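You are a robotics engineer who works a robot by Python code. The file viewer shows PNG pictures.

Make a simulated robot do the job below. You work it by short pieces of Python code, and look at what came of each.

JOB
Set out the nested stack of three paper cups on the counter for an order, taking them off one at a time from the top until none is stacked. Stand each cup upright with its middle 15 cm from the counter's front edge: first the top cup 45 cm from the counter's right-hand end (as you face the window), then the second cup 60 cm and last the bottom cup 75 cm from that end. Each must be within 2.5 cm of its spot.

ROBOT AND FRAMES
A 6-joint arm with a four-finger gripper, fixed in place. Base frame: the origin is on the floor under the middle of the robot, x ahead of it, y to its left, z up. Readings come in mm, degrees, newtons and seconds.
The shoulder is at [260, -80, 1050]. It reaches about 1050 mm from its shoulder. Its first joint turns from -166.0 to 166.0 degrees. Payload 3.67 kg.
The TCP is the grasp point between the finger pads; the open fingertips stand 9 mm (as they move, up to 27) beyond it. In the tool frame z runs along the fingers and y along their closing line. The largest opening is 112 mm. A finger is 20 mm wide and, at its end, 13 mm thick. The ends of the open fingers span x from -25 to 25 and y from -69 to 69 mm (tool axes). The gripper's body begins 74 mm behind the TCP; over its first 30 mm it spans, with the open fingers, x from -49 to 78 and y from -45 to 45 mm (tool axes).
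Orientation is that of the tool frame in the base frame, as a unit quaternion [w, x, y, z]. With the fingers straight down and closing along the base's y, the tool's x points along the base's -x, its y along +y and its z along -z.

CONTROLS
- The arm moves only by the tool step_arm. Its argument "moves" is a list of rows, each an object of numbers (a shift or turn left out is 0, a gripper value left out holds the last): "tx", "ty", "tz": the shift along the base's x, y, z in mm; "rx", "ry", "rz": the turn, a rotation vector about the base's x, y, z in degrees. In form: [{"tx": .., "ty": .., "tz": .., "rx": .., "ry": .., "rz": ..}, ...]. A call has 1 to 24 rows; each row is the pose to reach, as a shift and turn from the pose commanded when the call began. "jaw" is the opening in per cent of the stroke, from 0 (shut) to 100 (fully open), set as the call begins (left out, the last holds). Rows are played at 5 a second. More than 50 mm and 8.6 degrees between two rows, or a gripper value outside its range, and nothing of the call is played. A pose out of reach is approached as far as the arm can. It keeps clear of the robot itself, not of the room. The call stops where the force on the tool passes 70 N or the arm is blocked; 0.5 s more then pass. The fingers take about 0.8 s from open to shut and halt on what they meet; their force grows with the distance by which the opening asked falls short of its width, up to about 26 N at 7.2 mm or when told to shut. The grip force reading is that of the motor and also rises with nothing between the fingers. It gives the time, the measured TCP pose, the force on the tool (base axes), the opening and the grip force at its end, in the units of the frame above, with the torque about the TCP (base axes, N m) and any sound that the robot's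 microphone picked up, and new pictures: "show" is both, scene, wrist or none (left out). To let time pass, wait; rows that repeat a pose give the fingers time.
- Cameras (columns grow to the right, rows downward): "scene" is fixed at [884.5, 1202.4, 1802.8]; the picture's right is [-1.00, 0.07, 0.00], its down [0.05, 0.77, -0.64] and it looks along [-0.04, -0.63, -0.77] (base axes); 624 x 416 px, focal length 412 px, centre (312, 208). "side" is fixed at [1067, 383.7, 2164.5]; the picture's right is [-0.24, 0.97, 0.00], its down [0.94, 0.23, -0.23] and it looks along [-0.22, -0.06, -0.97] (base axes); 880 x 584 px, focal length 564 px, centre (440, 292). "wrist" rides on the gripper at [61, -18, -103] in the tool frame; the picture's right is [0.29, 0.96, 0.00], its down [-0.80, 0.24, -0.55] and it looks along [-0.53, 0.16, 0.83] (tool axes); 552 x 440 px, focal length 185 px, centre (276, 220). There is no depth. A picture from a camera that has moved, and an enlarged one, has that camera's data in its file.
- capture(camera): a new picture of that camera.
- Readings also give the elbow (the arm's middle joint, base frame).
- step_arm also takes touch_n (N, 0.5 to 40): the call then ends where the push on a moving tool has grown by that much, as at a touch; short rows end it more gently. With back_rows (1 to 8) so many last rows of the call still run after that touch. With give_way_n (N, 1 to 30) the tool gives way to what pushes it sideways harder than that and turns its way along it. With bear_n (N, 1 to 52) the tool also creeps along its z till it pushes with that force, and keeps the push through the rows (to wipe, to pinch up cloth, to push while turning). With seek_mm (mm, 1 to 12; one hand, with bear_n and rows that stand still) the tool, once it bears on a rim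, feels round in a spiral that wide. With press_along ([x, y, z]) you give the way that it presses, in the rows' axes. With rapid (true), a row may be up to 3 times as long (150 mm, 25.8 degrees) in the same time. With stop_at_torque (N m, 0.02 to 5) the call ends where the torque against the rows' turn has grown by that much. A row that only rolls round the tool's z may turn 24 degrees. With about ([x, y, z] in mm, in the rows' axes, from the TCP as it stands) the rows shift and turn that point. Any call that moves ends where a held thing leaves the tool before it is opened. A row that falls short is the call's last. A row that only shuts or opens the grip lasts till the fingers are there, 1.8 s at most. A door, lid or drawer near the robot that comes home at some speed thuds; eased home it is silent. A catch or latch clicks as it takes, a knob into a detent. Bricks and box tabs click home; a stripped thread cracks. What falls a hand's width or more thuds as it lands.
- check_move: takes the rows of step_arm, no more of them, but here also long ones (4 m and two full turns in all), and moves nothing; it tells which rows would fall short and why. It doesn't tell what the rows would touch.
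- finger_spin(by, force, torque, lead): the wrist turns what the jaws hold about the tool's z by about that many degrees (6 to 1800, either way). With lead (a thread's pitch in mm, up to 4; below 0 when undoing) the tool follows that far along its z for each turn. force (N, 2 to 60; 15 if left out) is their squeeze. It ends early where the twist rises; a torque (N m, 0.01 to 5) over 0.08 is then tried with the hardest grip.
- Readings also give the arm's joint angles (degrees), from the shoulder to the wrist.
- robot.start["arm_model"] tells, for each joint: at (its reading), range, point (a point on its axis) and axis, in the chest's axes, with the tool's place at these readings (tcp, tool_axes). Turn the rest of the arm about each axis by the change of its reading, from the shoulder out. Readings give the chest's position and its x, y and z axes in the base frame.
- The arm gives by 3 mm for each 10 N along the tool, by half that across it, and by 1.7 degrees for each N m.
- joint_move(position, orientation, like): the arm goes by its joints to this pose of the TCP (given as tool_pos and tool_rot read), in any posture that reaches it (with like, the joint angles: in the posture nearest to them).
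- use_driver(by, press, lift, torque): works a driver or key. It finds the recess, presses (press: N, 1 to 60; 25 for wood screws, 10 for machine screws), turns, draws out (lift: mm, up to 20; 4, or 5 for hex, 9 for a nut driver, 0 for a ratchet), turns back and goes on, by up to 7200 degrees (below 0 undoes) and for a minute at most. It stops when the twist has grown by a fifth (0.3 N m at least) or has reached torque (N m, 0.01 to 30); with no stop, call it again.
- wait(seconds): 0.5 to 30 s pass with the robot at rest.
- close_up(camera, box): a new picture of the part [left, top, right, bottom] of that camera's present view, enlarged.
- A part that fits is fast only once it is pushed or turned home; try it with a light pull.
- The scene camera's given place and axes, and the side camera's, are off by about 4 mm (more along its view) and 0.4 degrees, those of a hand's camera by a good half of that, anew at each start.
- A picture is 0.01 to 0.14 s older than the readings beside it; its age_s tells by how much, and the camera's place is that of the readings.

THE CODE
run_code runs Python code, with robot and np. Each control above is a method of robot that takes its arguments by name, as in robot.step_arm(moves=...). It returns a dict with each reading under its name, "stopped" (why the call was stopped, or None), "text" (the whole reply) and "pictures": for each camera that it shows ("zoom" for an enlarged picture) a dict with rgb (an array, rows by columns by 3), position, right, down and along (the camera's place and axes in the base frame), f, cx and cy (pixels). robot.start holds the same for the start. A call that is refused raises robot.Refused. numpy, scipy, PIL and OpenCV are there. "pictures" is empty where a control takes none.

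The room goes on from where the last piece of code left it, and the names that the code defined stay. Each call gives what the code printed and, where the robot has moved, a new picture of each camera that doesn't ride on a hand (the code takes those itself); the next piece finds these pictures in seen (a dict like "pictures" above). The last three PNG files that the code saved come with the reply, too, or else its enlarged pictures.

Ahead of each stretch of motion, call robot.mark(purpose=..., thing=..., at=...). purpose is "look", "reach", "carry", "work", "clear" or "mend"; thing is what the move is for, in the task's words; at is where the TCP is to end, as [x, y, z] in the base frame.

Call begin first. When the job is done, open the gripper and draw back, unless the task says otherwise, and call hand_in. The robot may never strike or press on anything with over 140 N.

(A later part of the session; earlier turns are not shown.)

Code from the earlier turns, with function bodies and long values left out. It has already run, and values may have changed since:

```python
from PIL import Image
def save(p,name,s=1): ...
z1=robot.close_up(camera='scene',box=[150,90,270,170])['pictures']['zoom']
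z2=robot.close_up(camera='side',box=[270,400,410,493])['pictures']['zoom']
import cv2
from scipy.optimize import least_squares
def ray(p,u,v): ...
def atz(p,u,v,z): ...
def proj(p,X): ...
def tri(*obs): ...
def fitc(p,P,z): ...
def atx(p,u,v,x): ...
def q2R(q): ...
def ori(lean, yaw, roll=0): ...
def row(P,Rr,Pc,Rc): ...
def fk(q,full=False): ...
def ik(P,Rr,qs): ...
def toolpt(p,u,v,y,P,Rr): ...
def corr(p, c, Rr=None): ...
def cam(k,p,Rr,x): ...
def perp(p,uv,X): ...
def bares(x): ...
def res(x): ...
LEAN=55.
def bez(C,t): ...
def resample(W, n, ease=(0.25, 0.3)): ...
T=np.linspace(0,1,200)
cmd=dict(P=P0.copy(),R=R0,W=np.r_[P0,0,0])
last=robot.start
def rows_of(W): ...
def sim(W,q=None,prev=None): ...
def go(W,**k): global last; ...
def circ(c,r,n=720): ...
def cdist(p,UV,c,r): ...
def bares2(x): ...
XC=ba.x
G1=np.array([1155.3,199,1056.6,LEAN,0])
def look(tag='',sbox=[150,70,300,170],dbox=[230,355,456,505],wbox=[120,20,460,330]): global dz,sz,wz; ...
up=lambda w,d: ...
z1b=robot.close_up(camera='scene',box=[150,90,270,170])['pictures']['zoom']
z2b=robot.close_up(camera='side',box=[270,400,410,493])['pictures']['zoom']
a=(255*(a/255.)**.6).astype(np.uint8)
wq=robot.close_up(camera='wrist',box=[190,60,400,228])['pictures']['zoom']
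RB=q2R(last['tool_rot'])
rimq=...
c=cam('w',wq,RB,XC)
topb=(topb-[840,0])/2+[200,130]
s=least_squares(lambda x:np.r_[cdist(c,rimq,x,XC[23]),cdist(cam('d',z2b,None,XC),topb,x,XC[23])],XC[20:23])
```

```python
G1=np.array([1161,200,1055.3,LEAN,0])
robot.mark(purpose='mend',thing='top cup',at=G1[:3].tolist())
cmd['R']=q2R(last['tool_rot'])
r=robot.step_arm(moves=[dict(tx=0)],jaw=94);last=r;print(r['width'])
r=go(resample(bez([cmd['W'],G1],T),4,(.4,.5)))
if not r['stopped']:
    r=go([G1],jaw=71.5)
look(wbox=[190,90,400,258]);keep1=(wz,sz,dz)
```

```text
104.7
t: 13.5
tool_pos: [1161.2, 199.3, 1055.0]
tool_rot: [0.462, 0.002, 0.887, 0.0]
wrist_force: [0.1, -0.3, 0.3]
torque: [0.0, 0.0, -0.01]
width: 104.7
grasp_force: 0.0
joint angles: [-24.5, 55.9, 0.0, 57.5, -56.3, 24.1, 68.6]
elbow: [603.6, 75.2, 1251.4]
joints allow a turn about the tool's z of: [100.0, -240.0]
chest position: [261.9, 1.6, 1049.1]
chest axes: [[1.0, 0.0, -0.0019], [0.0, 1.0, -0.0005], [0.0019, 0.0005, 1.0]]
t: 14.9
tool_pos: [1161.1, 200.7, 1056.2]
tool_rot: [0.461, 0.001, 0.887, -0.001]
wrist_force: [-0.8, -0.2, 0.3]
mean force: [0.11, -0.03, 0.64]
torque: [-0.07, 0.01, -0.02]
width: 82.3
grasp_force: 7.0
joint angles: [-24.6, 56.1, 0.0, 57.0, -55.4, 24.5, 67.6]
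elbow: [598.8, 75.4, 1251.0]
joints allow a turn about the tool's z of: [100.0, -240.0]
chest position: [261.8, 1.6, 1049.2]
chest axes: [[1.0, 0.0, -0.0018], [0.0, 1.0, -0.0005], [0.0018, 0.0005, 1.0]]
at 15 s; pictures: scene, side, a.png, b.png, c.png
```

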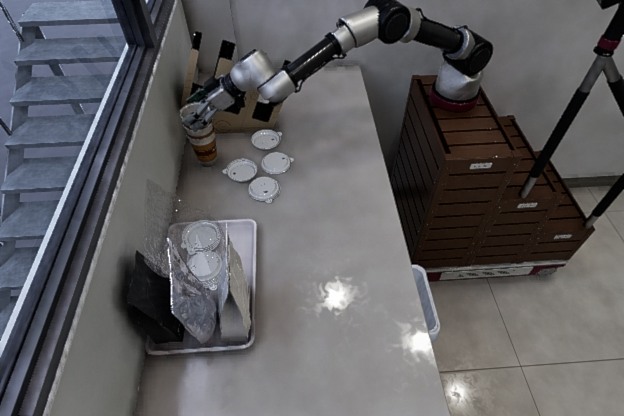

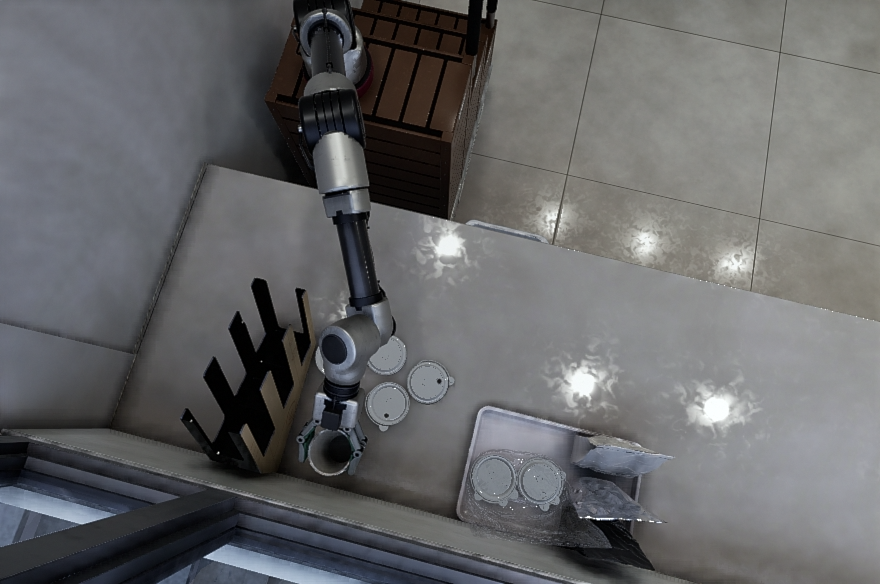

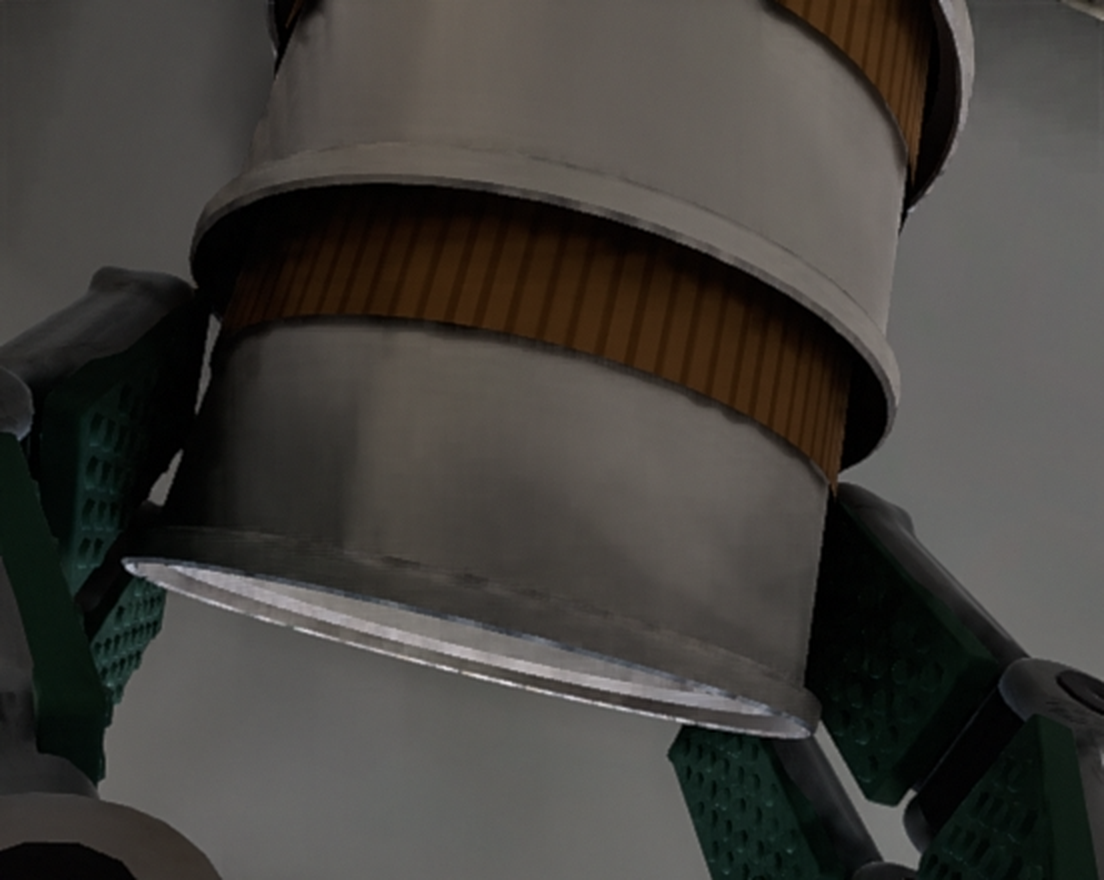

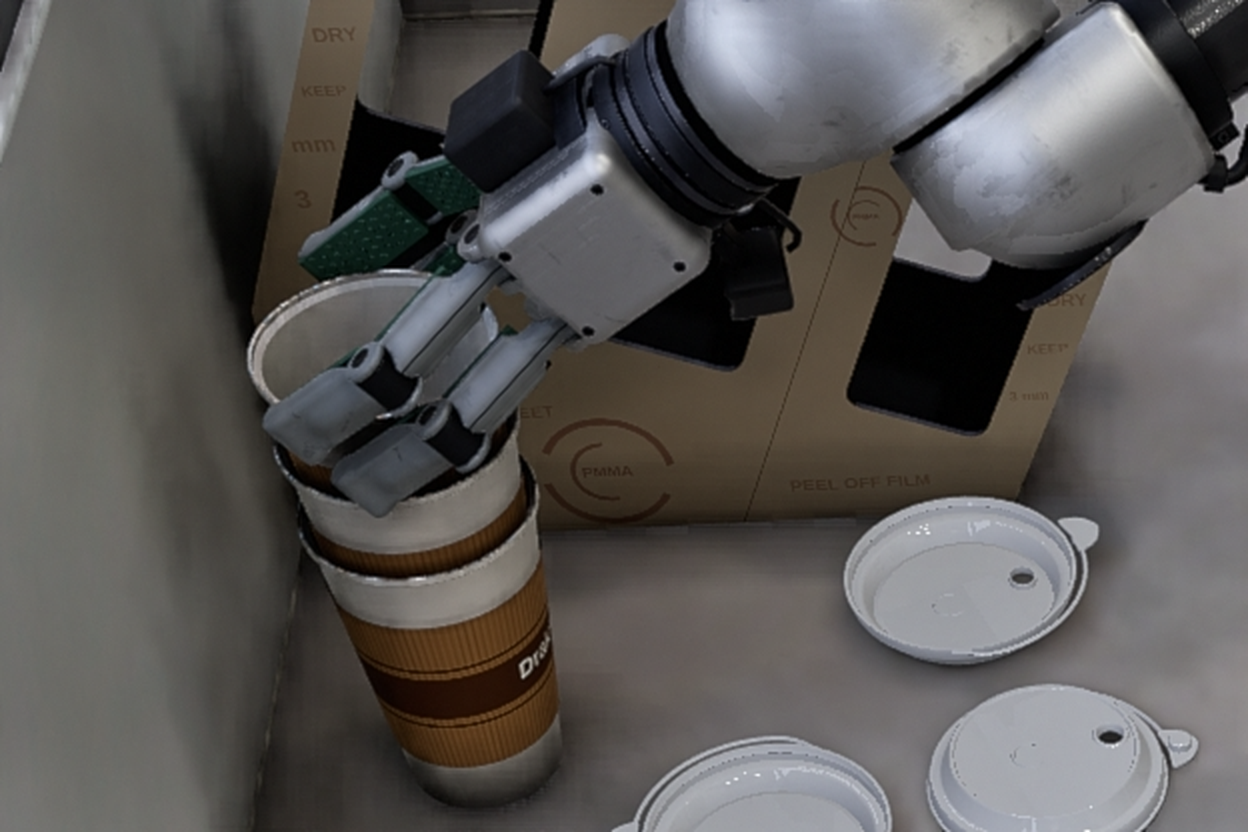

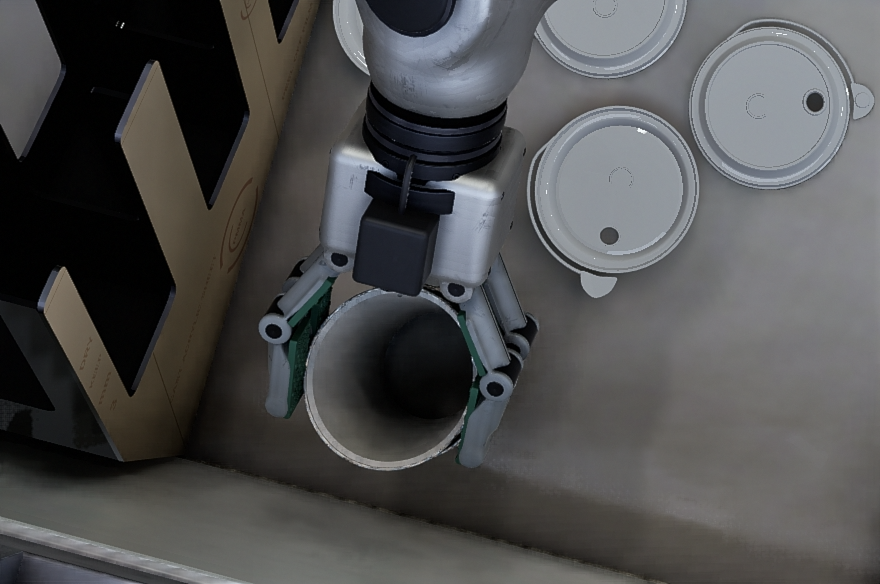

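```python
robot.mark(purpose='carry',thing='top cup',at=[734,119,986])
r=go(resample(bez([G1,up(G1,14)],T),4,(.5,.3)))
look(wbox=[190,90,400,258]);keep2=(wz,sz,dz)
```

```text
t: 16.1
tool_pos: [1160.8, 200.2, 1067.8]
tool_rot: [0.461, 0.001, 0.887, -0.001]
wrist_force: [0.5, 0.5, -1.4]
torque: [-0.01, 0.01, 0.01]
width: 81.1
grasp_force: 3.6
joint angles: [-24.8, 55.7, 0.0, 55.7, -52.5, 25.6, 64.5]
elbow: [597.7, 76.7, 1254.3]
joints allow a turn about the tool's z of: [110.0, -230.0]
chest position: [261.9, 1.6, 1049.1]
chest axes: [[1.0, 0.0, -0.0019], [0.0, 1.0, -0.0005], [0.0019, 0.0005, 1.0]]
at 16 s; pictures: scene, side, a.png, b.png, c.png
```

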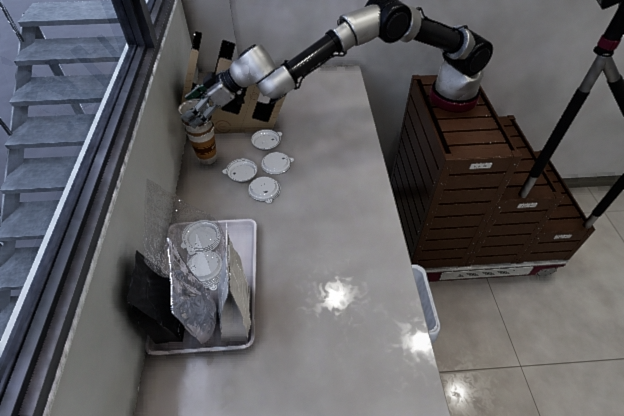

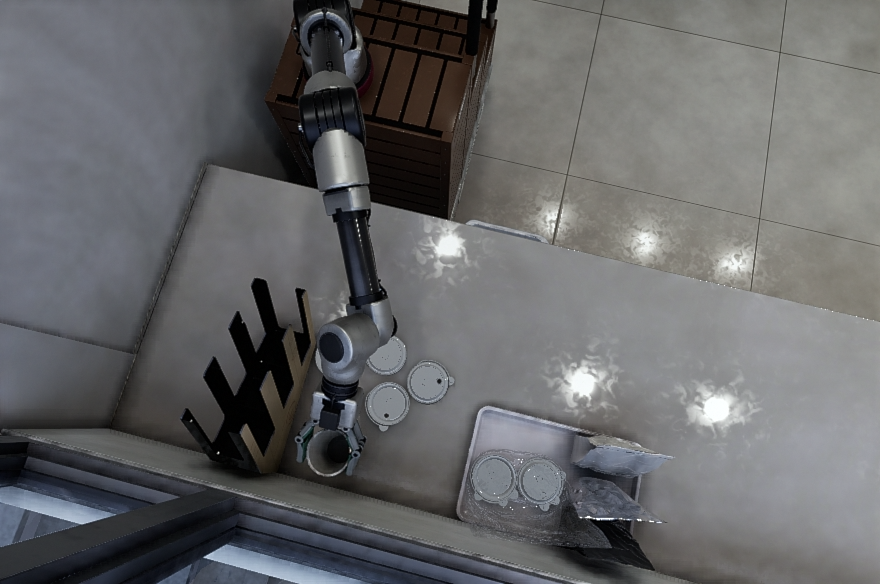

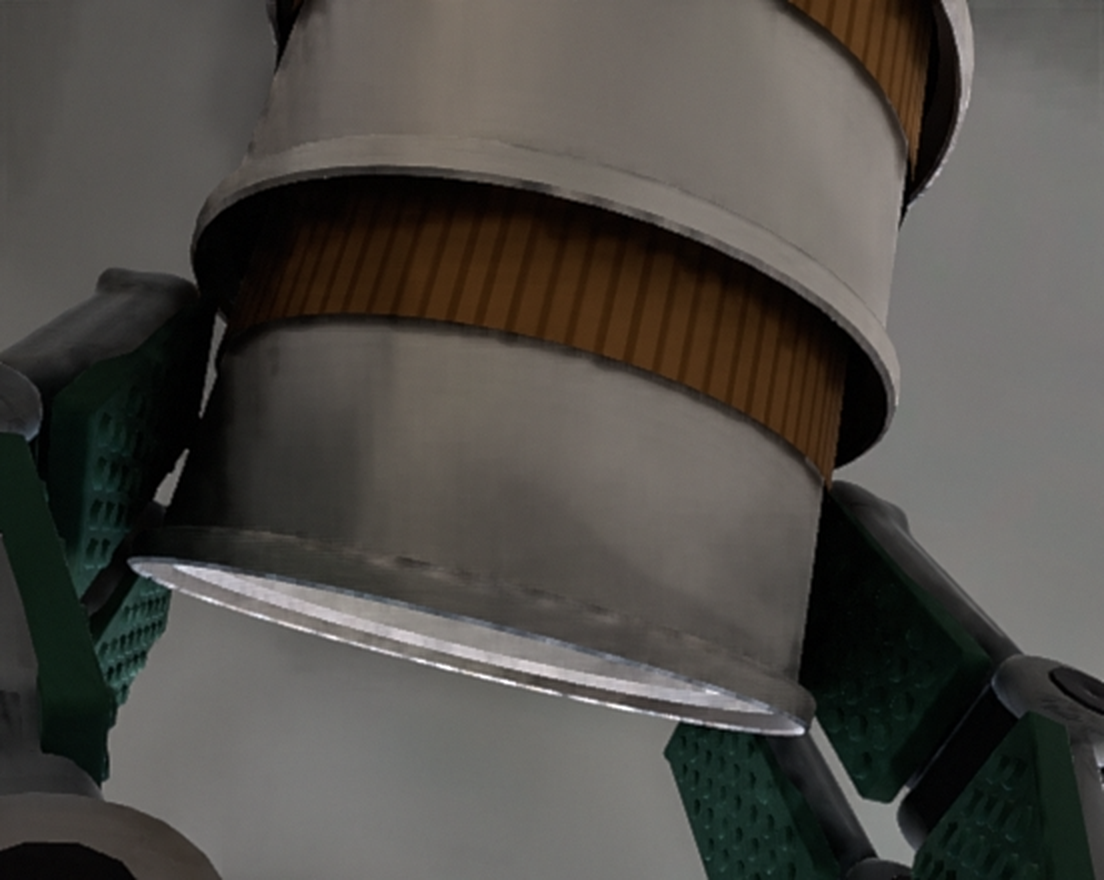

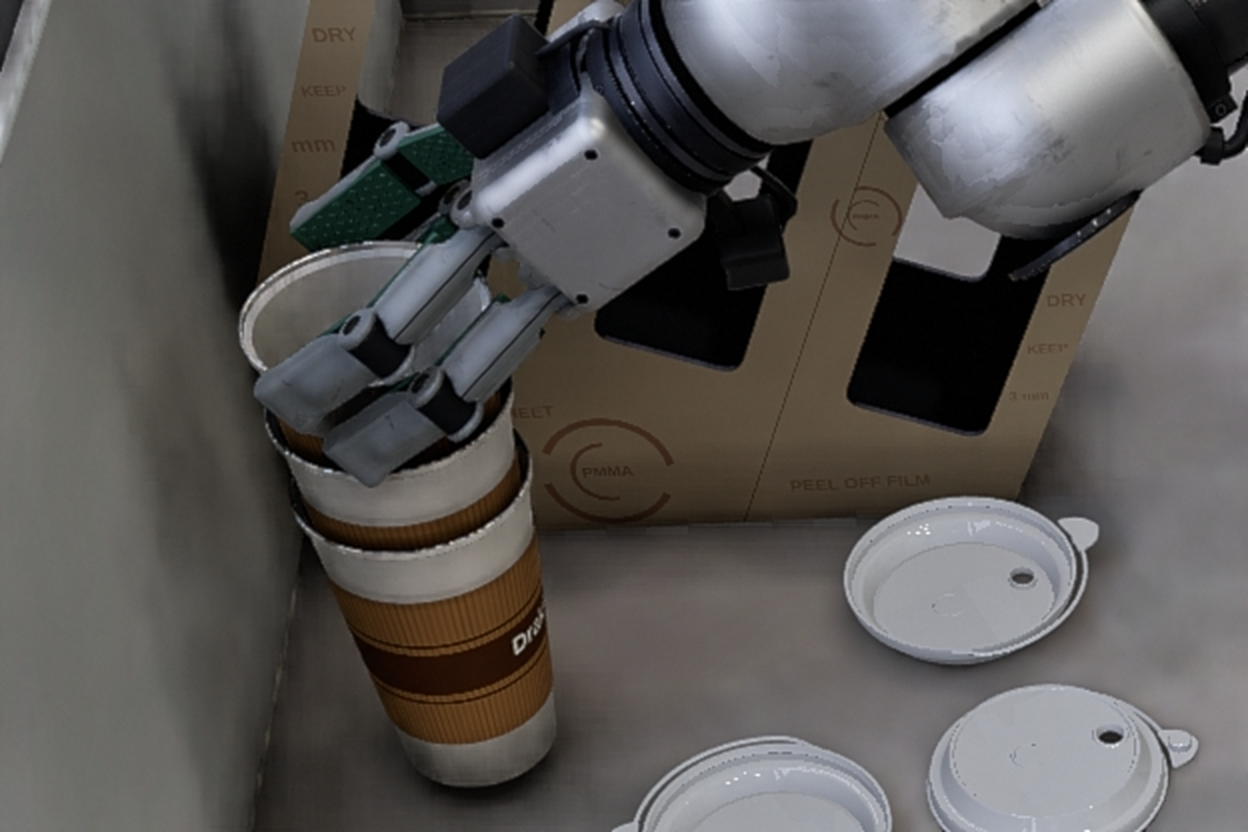

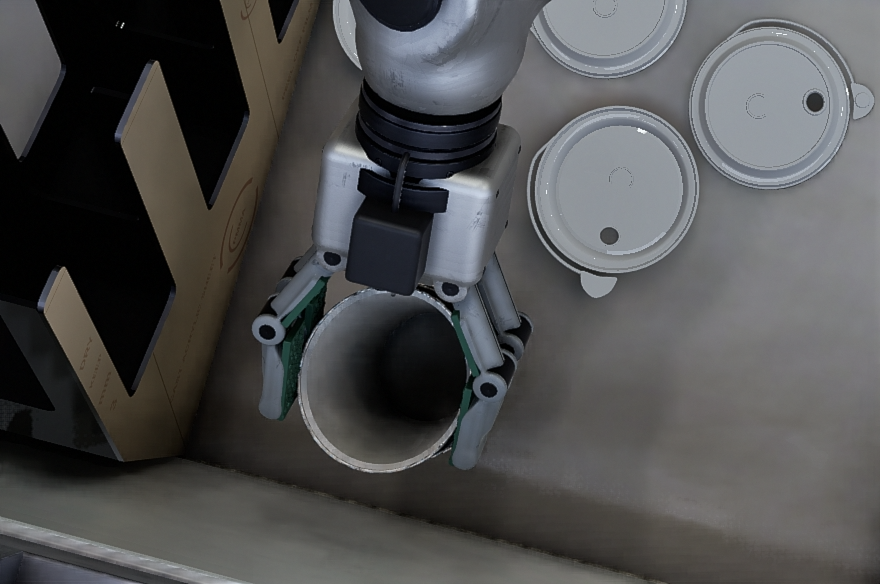

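```python
look(wbox=[190,90,400,258]);keep3=(wz,sz,dz)
print(robot.capture(camera='wrist')['text'])
```

```text
taken
at 16 s; pictures: a.png, b.png, c.png
```

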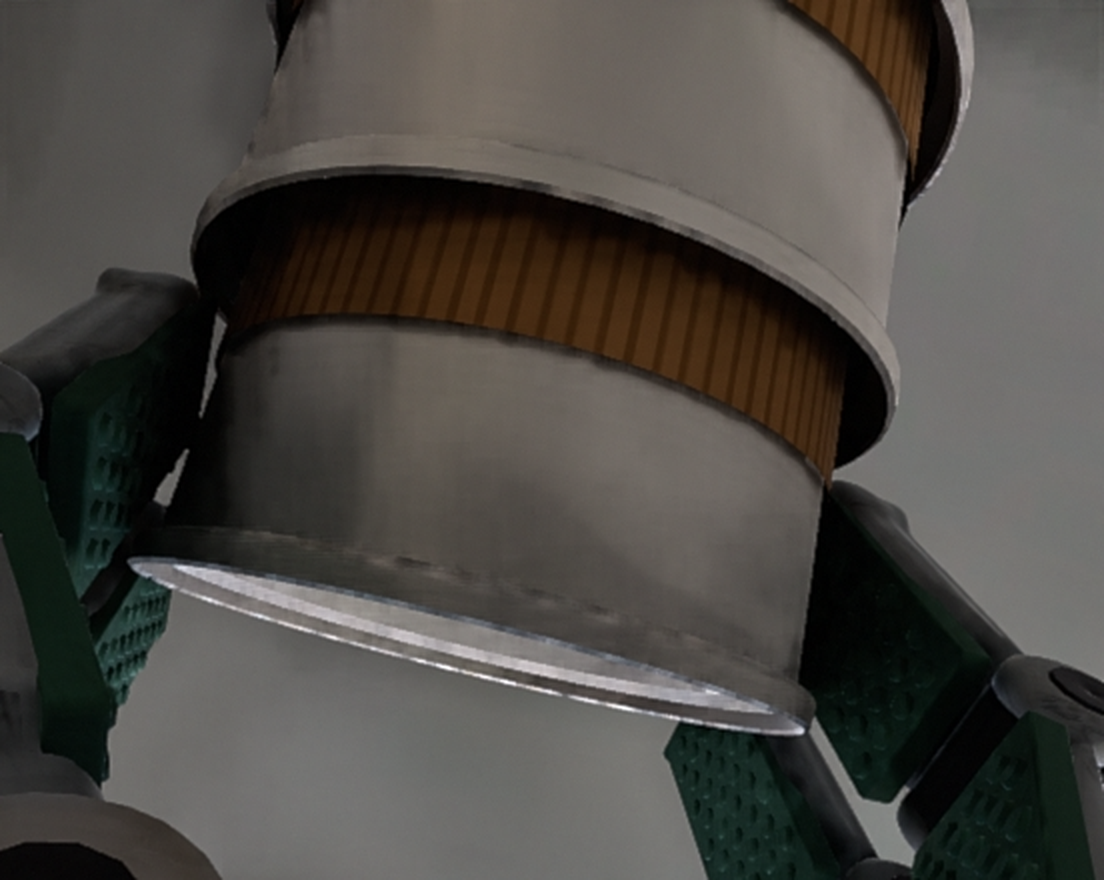

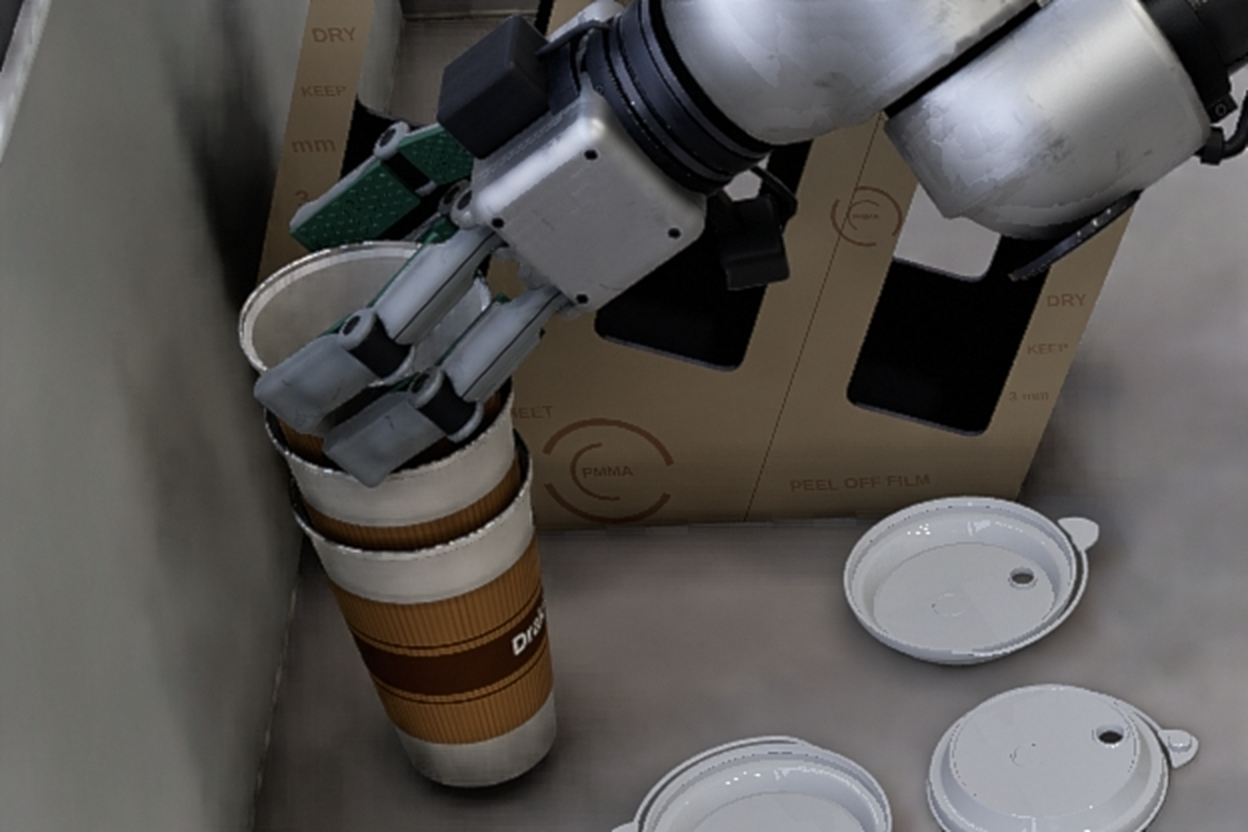

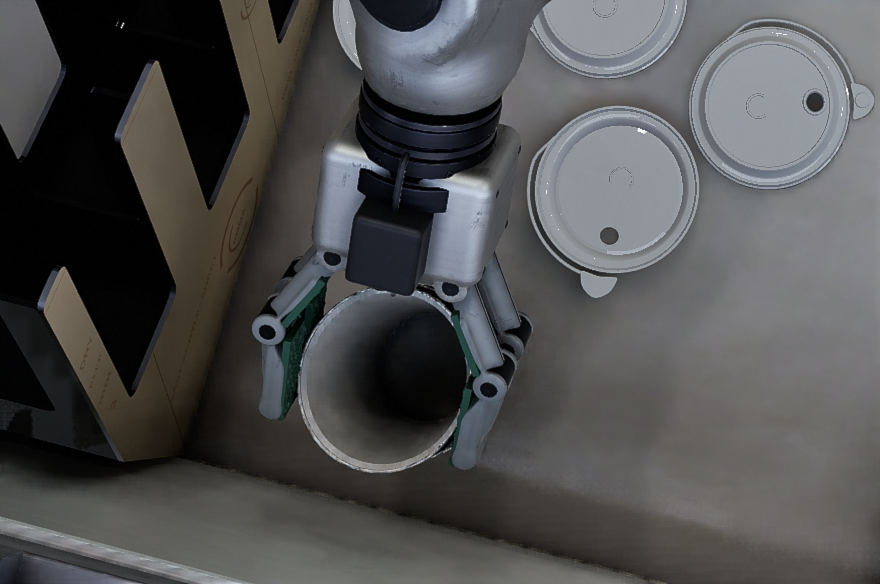

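```python
zA=robot.close_up(camera='side',box=[270,400,410,493])['pictures']['zoom']
sA2=robot.close_up(camera='scene',box=[150,90,270,170])['pictures']['zoom']
r=robot.wait(seconds=2);last=r;print(r['text'])
zB=robot.close_up(camera='side',box=[270,400,410,493])['pictures']['zoom']
sB2=robot.close_up(camera='scene',box=[150,90,270,170])['pictures']['zoom']
wz=robot.close_up(camera='wrist',box=[190,90,400,258])['pictures']['zoom'];save(wz,'a.png',2)
a=np.concatenate([sA2['rgb'][20:416,130:380],sB2['rgb'][20:416,130:380]],1)
Image.fromarray(a).resize((1500,1188),Image.LANCZOS).save('b.png')
a=np.concatenate([zA['rgb'][130:500,180:600],zB['rgb'][130:500,180:600]],1)
Image.fromarray(a).resize((1680,740),Image.LANCZOS).save('c.png')
```

```text
t: 18.2
tool_pos: [1160.8, 200.1, 1068.1]
tool_rot: [0.461, 0.001, 0.887, 0.001]
wrist_force: [-0.1, -0.2, -0.7]
mean force: [0.01, -0.07, -0.24]
torque: [-0.02, -0.01, 0.01]
width: 80.0
grasp_force: 0.8
joint angles: [-24.7, 55.6, 0.0, 55.7, -52.5, 25.6, 64.6]
elbow: [597.7, 76.7, 1254.3]
chest position: [261.9, 1.6, 1049.1]
chest axes: [[1.0, 0.0, -0.0019], [0.0, 1.0, -0.0005], [0.0019, 0.0005, 1.0]]
at 18 s; pictures: scene, side, a.png, b.png, c.png
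```

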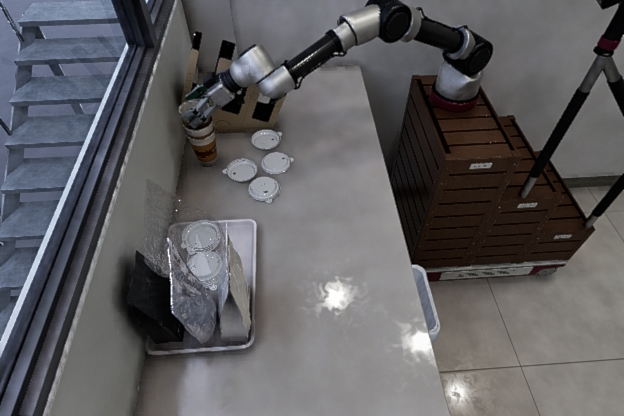

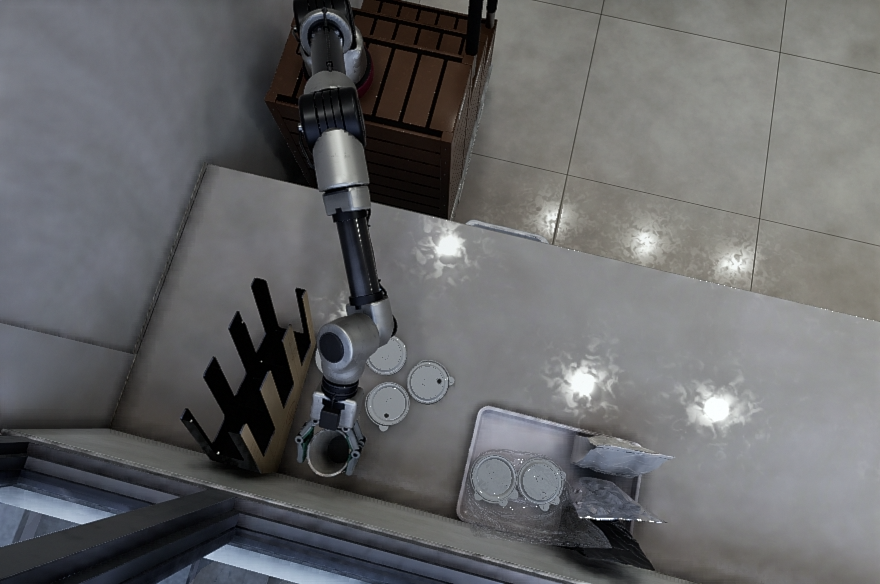

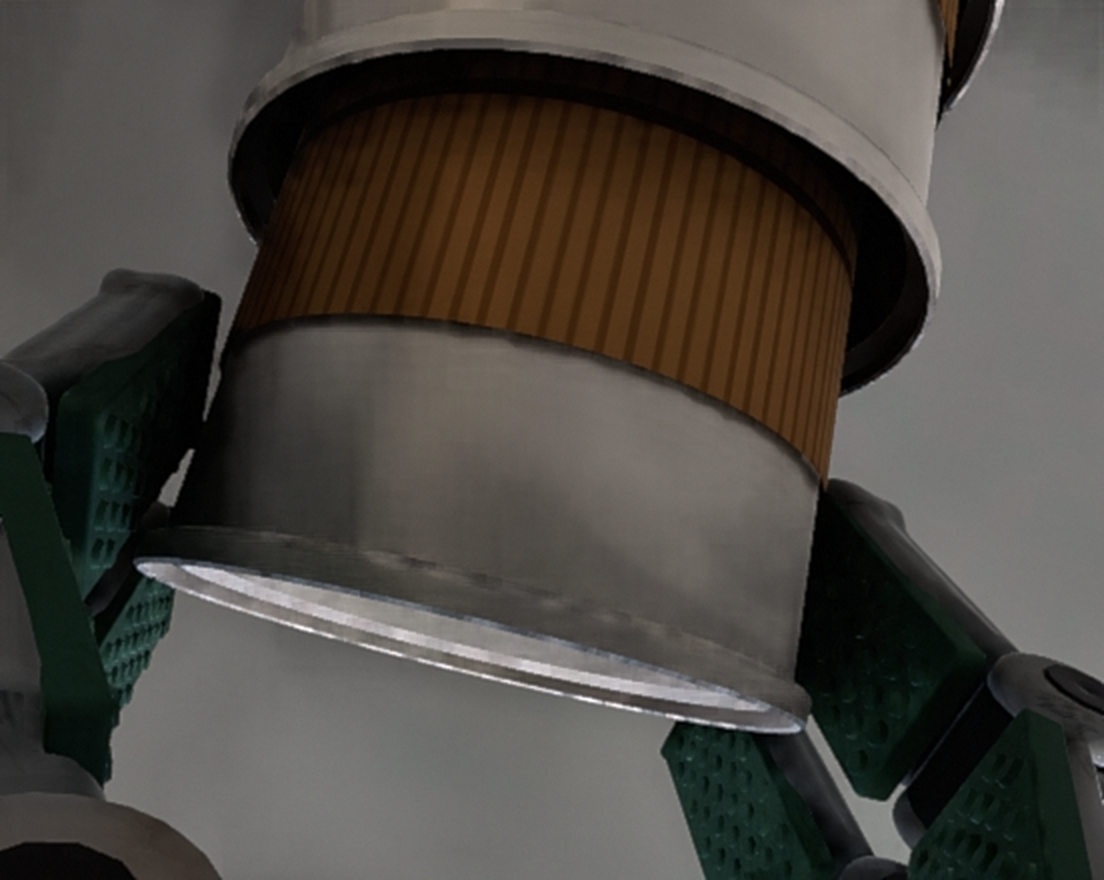

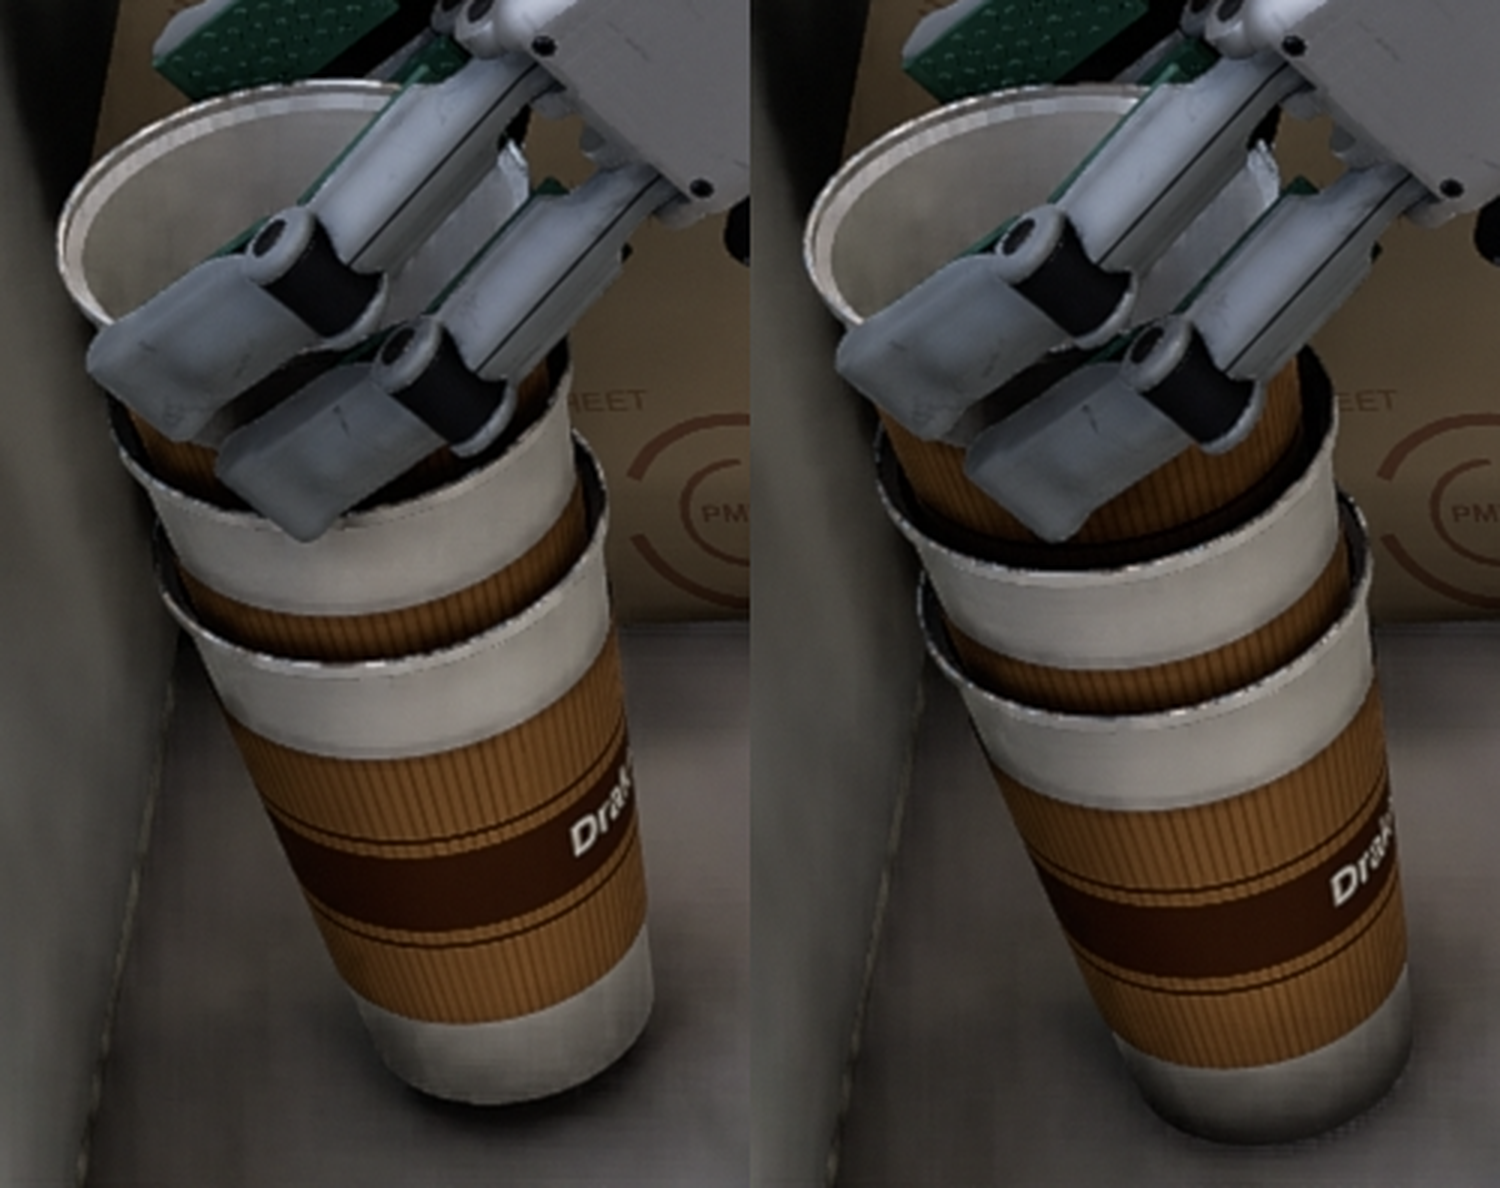

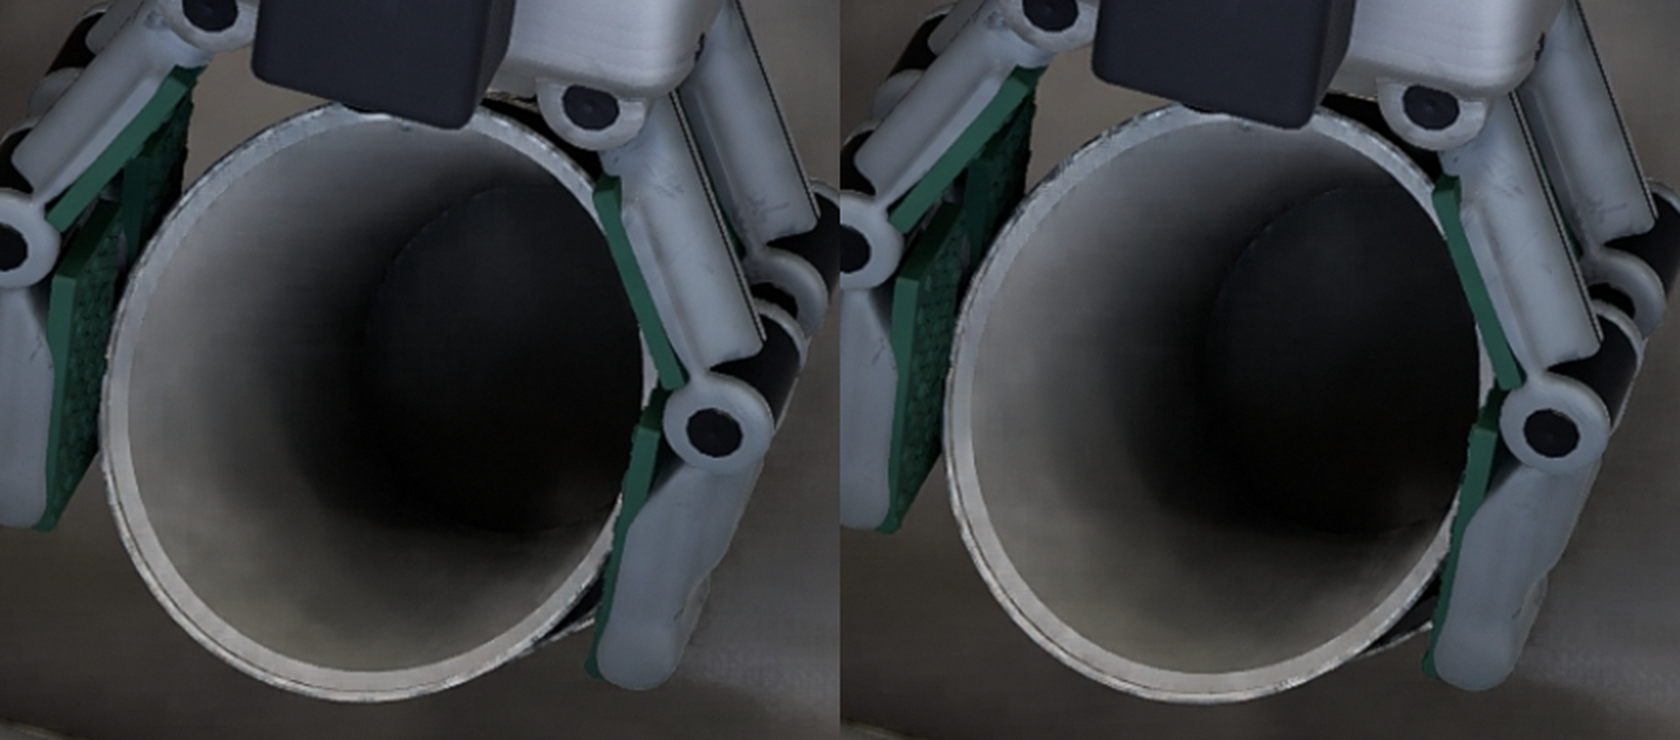

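```python
wprev=wz
for i in range(3):
    r=robot.wait(seconds=0.5);last=r;print(r['t'],r['width'],r['grasp_force'],r['mean force'],r['stopped'])
wz=robot.close_up(camera='wrist',box=[190,90,400,258])['pictures']['zoom'];save(wz,'a.png',2)
d=np.abs(wz['rgb'].astype(int)-wprev['rgb'].astype(int)).clip(0,63)*4
Image.fromarray(d.astype(np.uint8)).resize((1104,880)).save('b.png')
# unwarp top rim in the side pictures: start, after the slip, now
def ortho(p,c,z,half=55,s=6):
    g=np.arange(-half,half,1/s);X,Y=np.meshgrid(g+c[0],g+c[1],indexing='ij')
    uv=proj(p,np.c_[X.ravel(),Y.ravel(),np.full(X.size,z)]).astype(np.float32)-.5
    im=cv2.remap(p['rgb'],uv[:,0].reshape(X.shape),uv[:,1].reshape(X.shape),cv2.INTER_CUBIC).copy()
    cv2.circle(im,(half*s,half*s),44*s,(255,0,0),1);return im
Image.fromarray(np.concatenate([ortho(cam('d',z2,None,XC),(1161,199.3),1054.6),ortho(cam('d',z2b,None,XC),(1161.9,199.3),1056.8),ortho(cam('d',zB,None,XC),(1162.5,200),1070)],1)).save('c.png')
```

```text
18.7 80.0 2.0 [-0.25, -0.09, -0.26] None
19.2 80.0 1.7 [0.06, 0.1, 0.49] None
19.7 80.0 1.6 [0.14, 0.05, -0.29] None
at 20 s; pictures: scene, side, a.png, b.png, c.png
```

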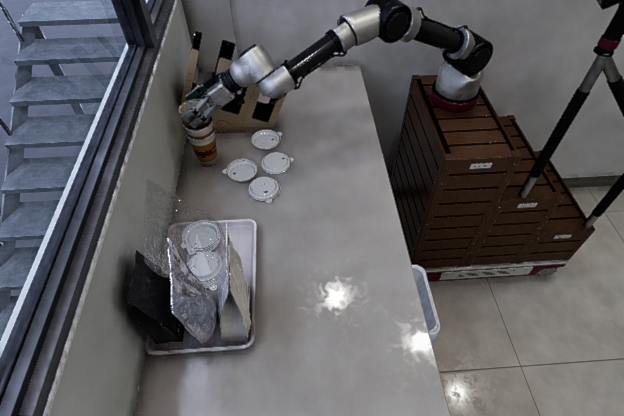

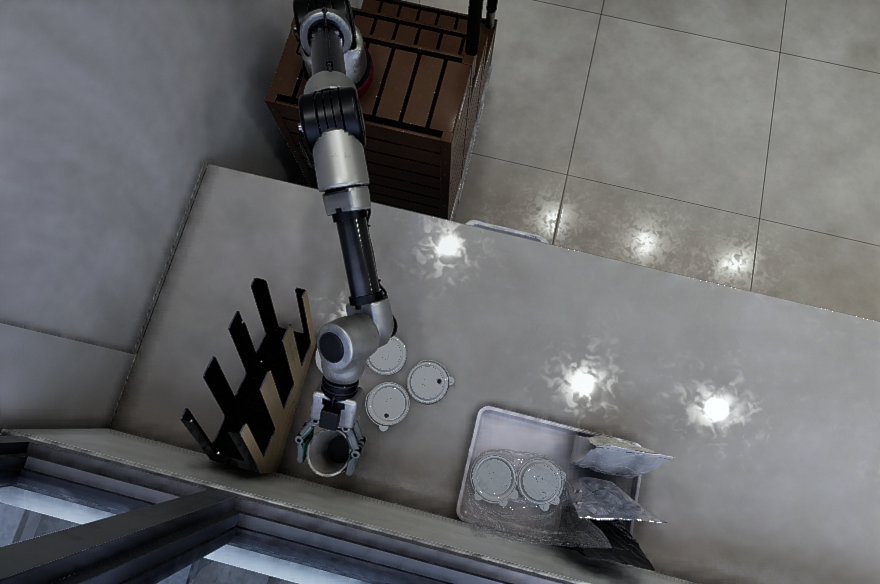

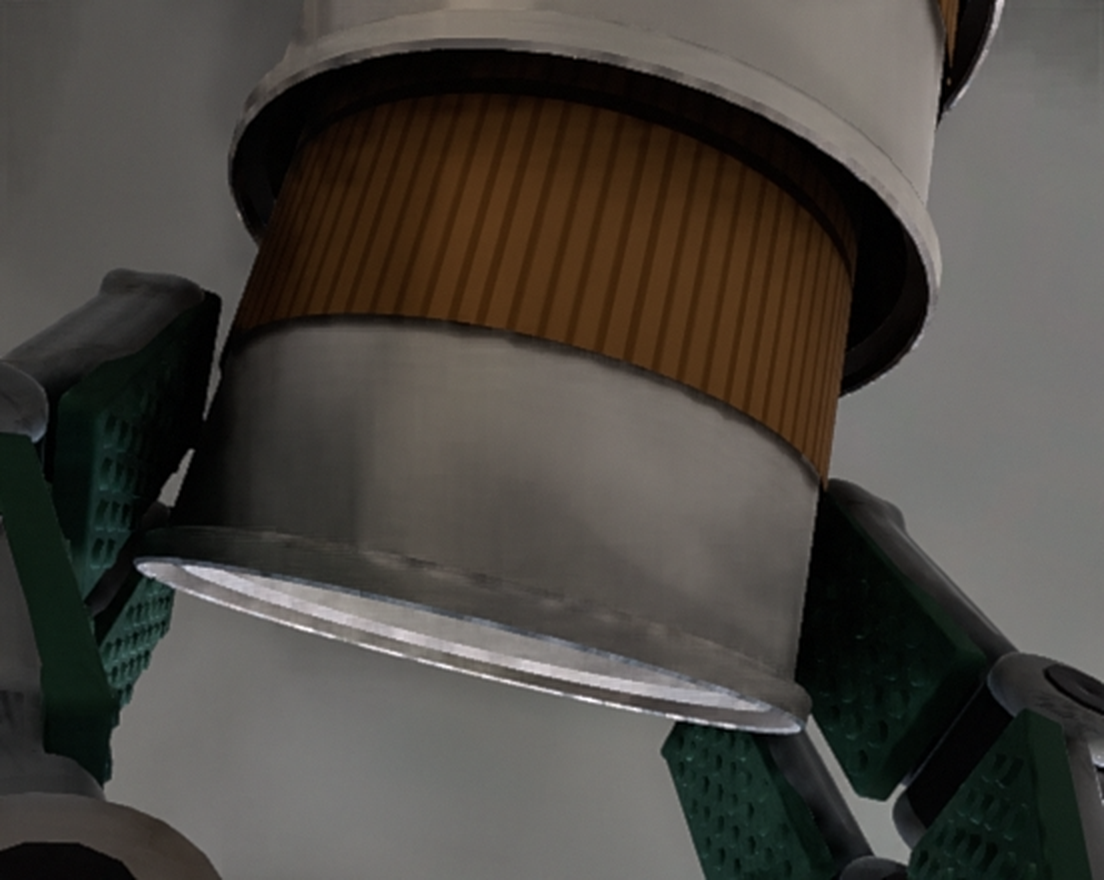

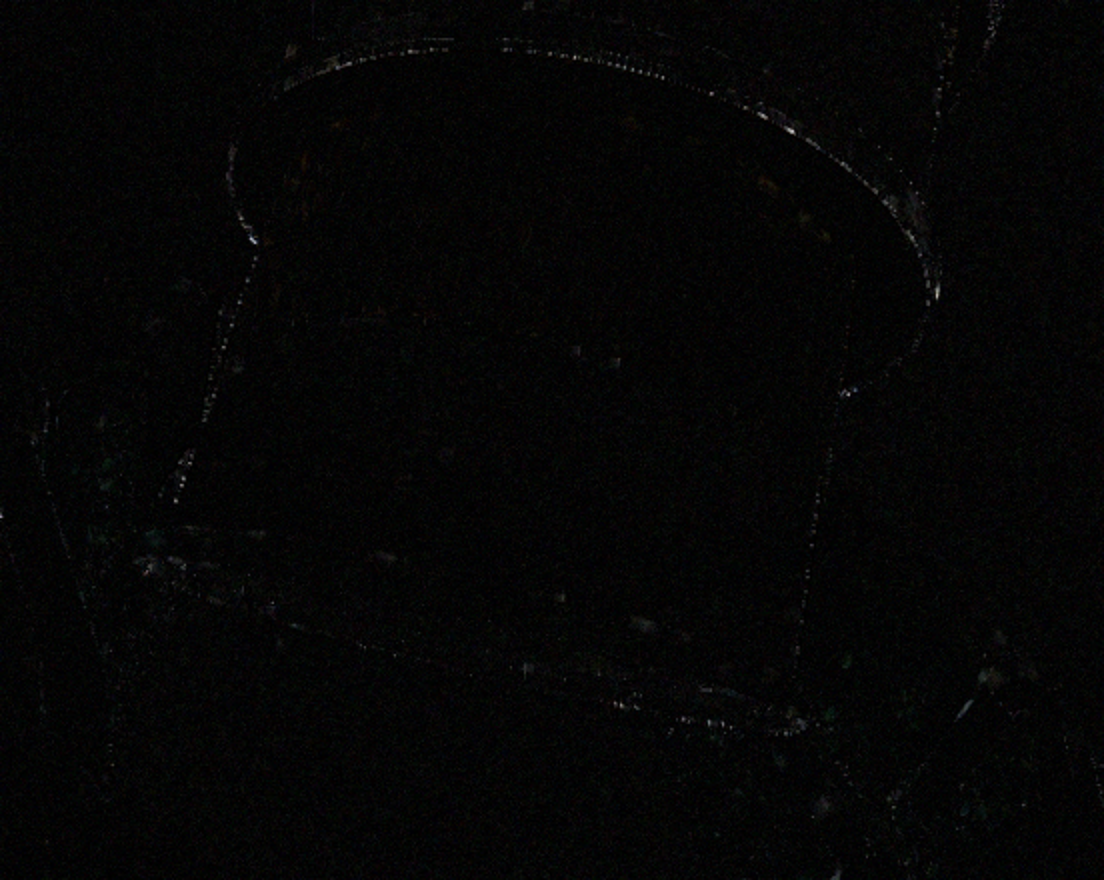

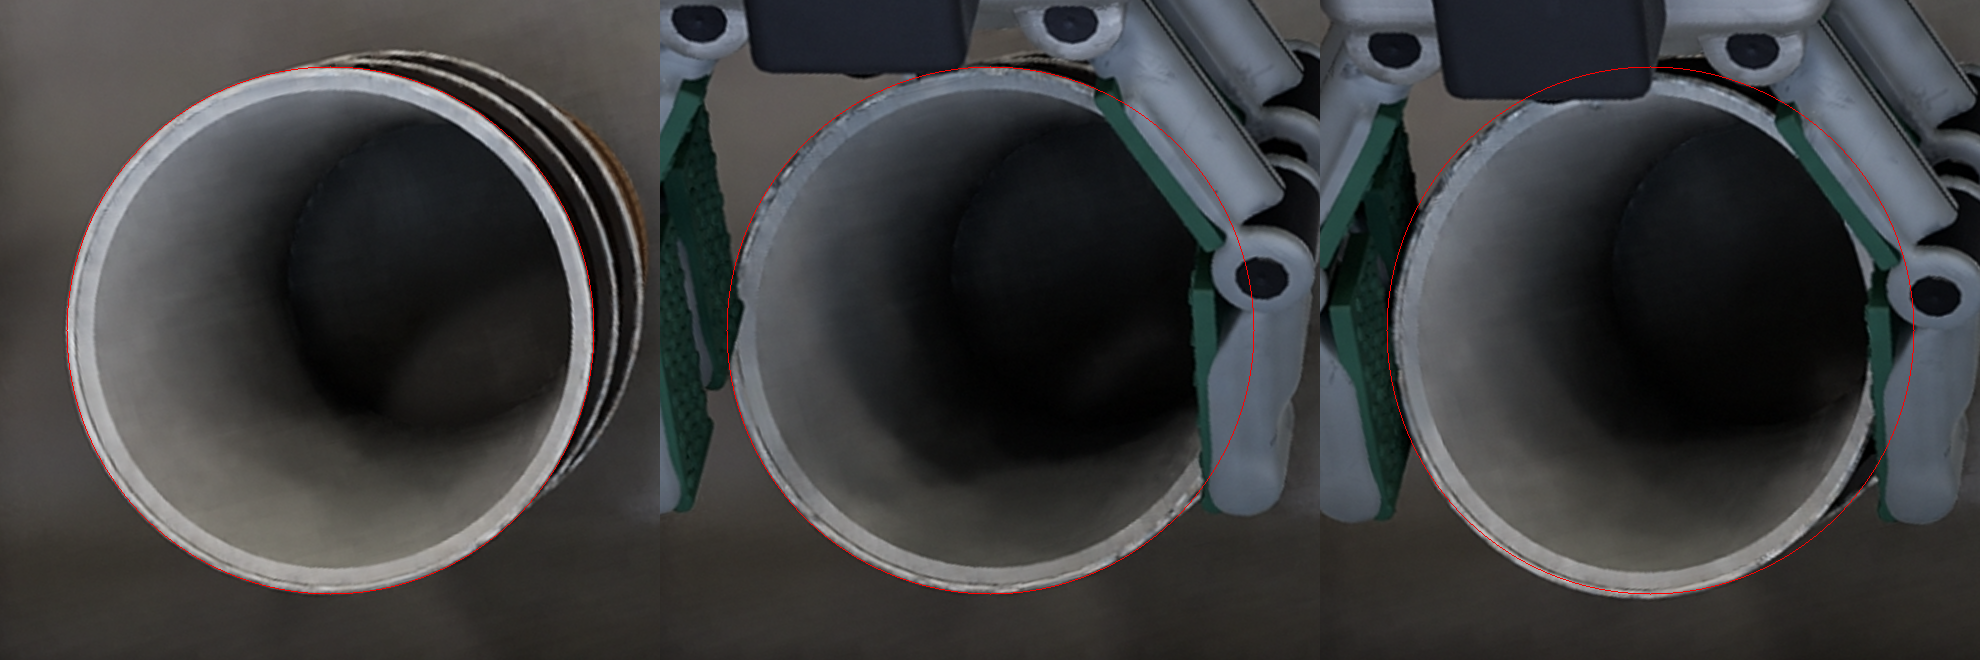

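```python
U1=up(G1,106)
r=go(resample(bez([cmd['W'],U1],T),10,(.6,.25)))
look(sbox=[130,45,320,172],wbox=[140,0,480,270])
```

```text
t: 22.0
tool_pos: [1160.5, 200.3, 1162.3]
tool_rot: [0.461, 0.001, 0.887, 0.001]
wrist_force: [-0.2, -0.2, -1.0]
torque: [-0.04, 0.02, 0.01]
width: 80.0
grasp_force: 2.1
joint angles: [-25.9, 56.3, 0.0, 38.3, -34.9, 38.6, 44.3]
elbow: [596.5, 81.8, 1254.4]
joints allow a turn about the tool's z of: [130.0, -210.0]
chest position: [261.9, 1.6, 1049.1]
chest axes: [[1.0, 0.0, -0.0019], [0.0, 1.0, -0.0005], [0.0019, 0.0005, 1.0]]
at 22 s; pictures: scene, side, a.png, b.png, c.png
```

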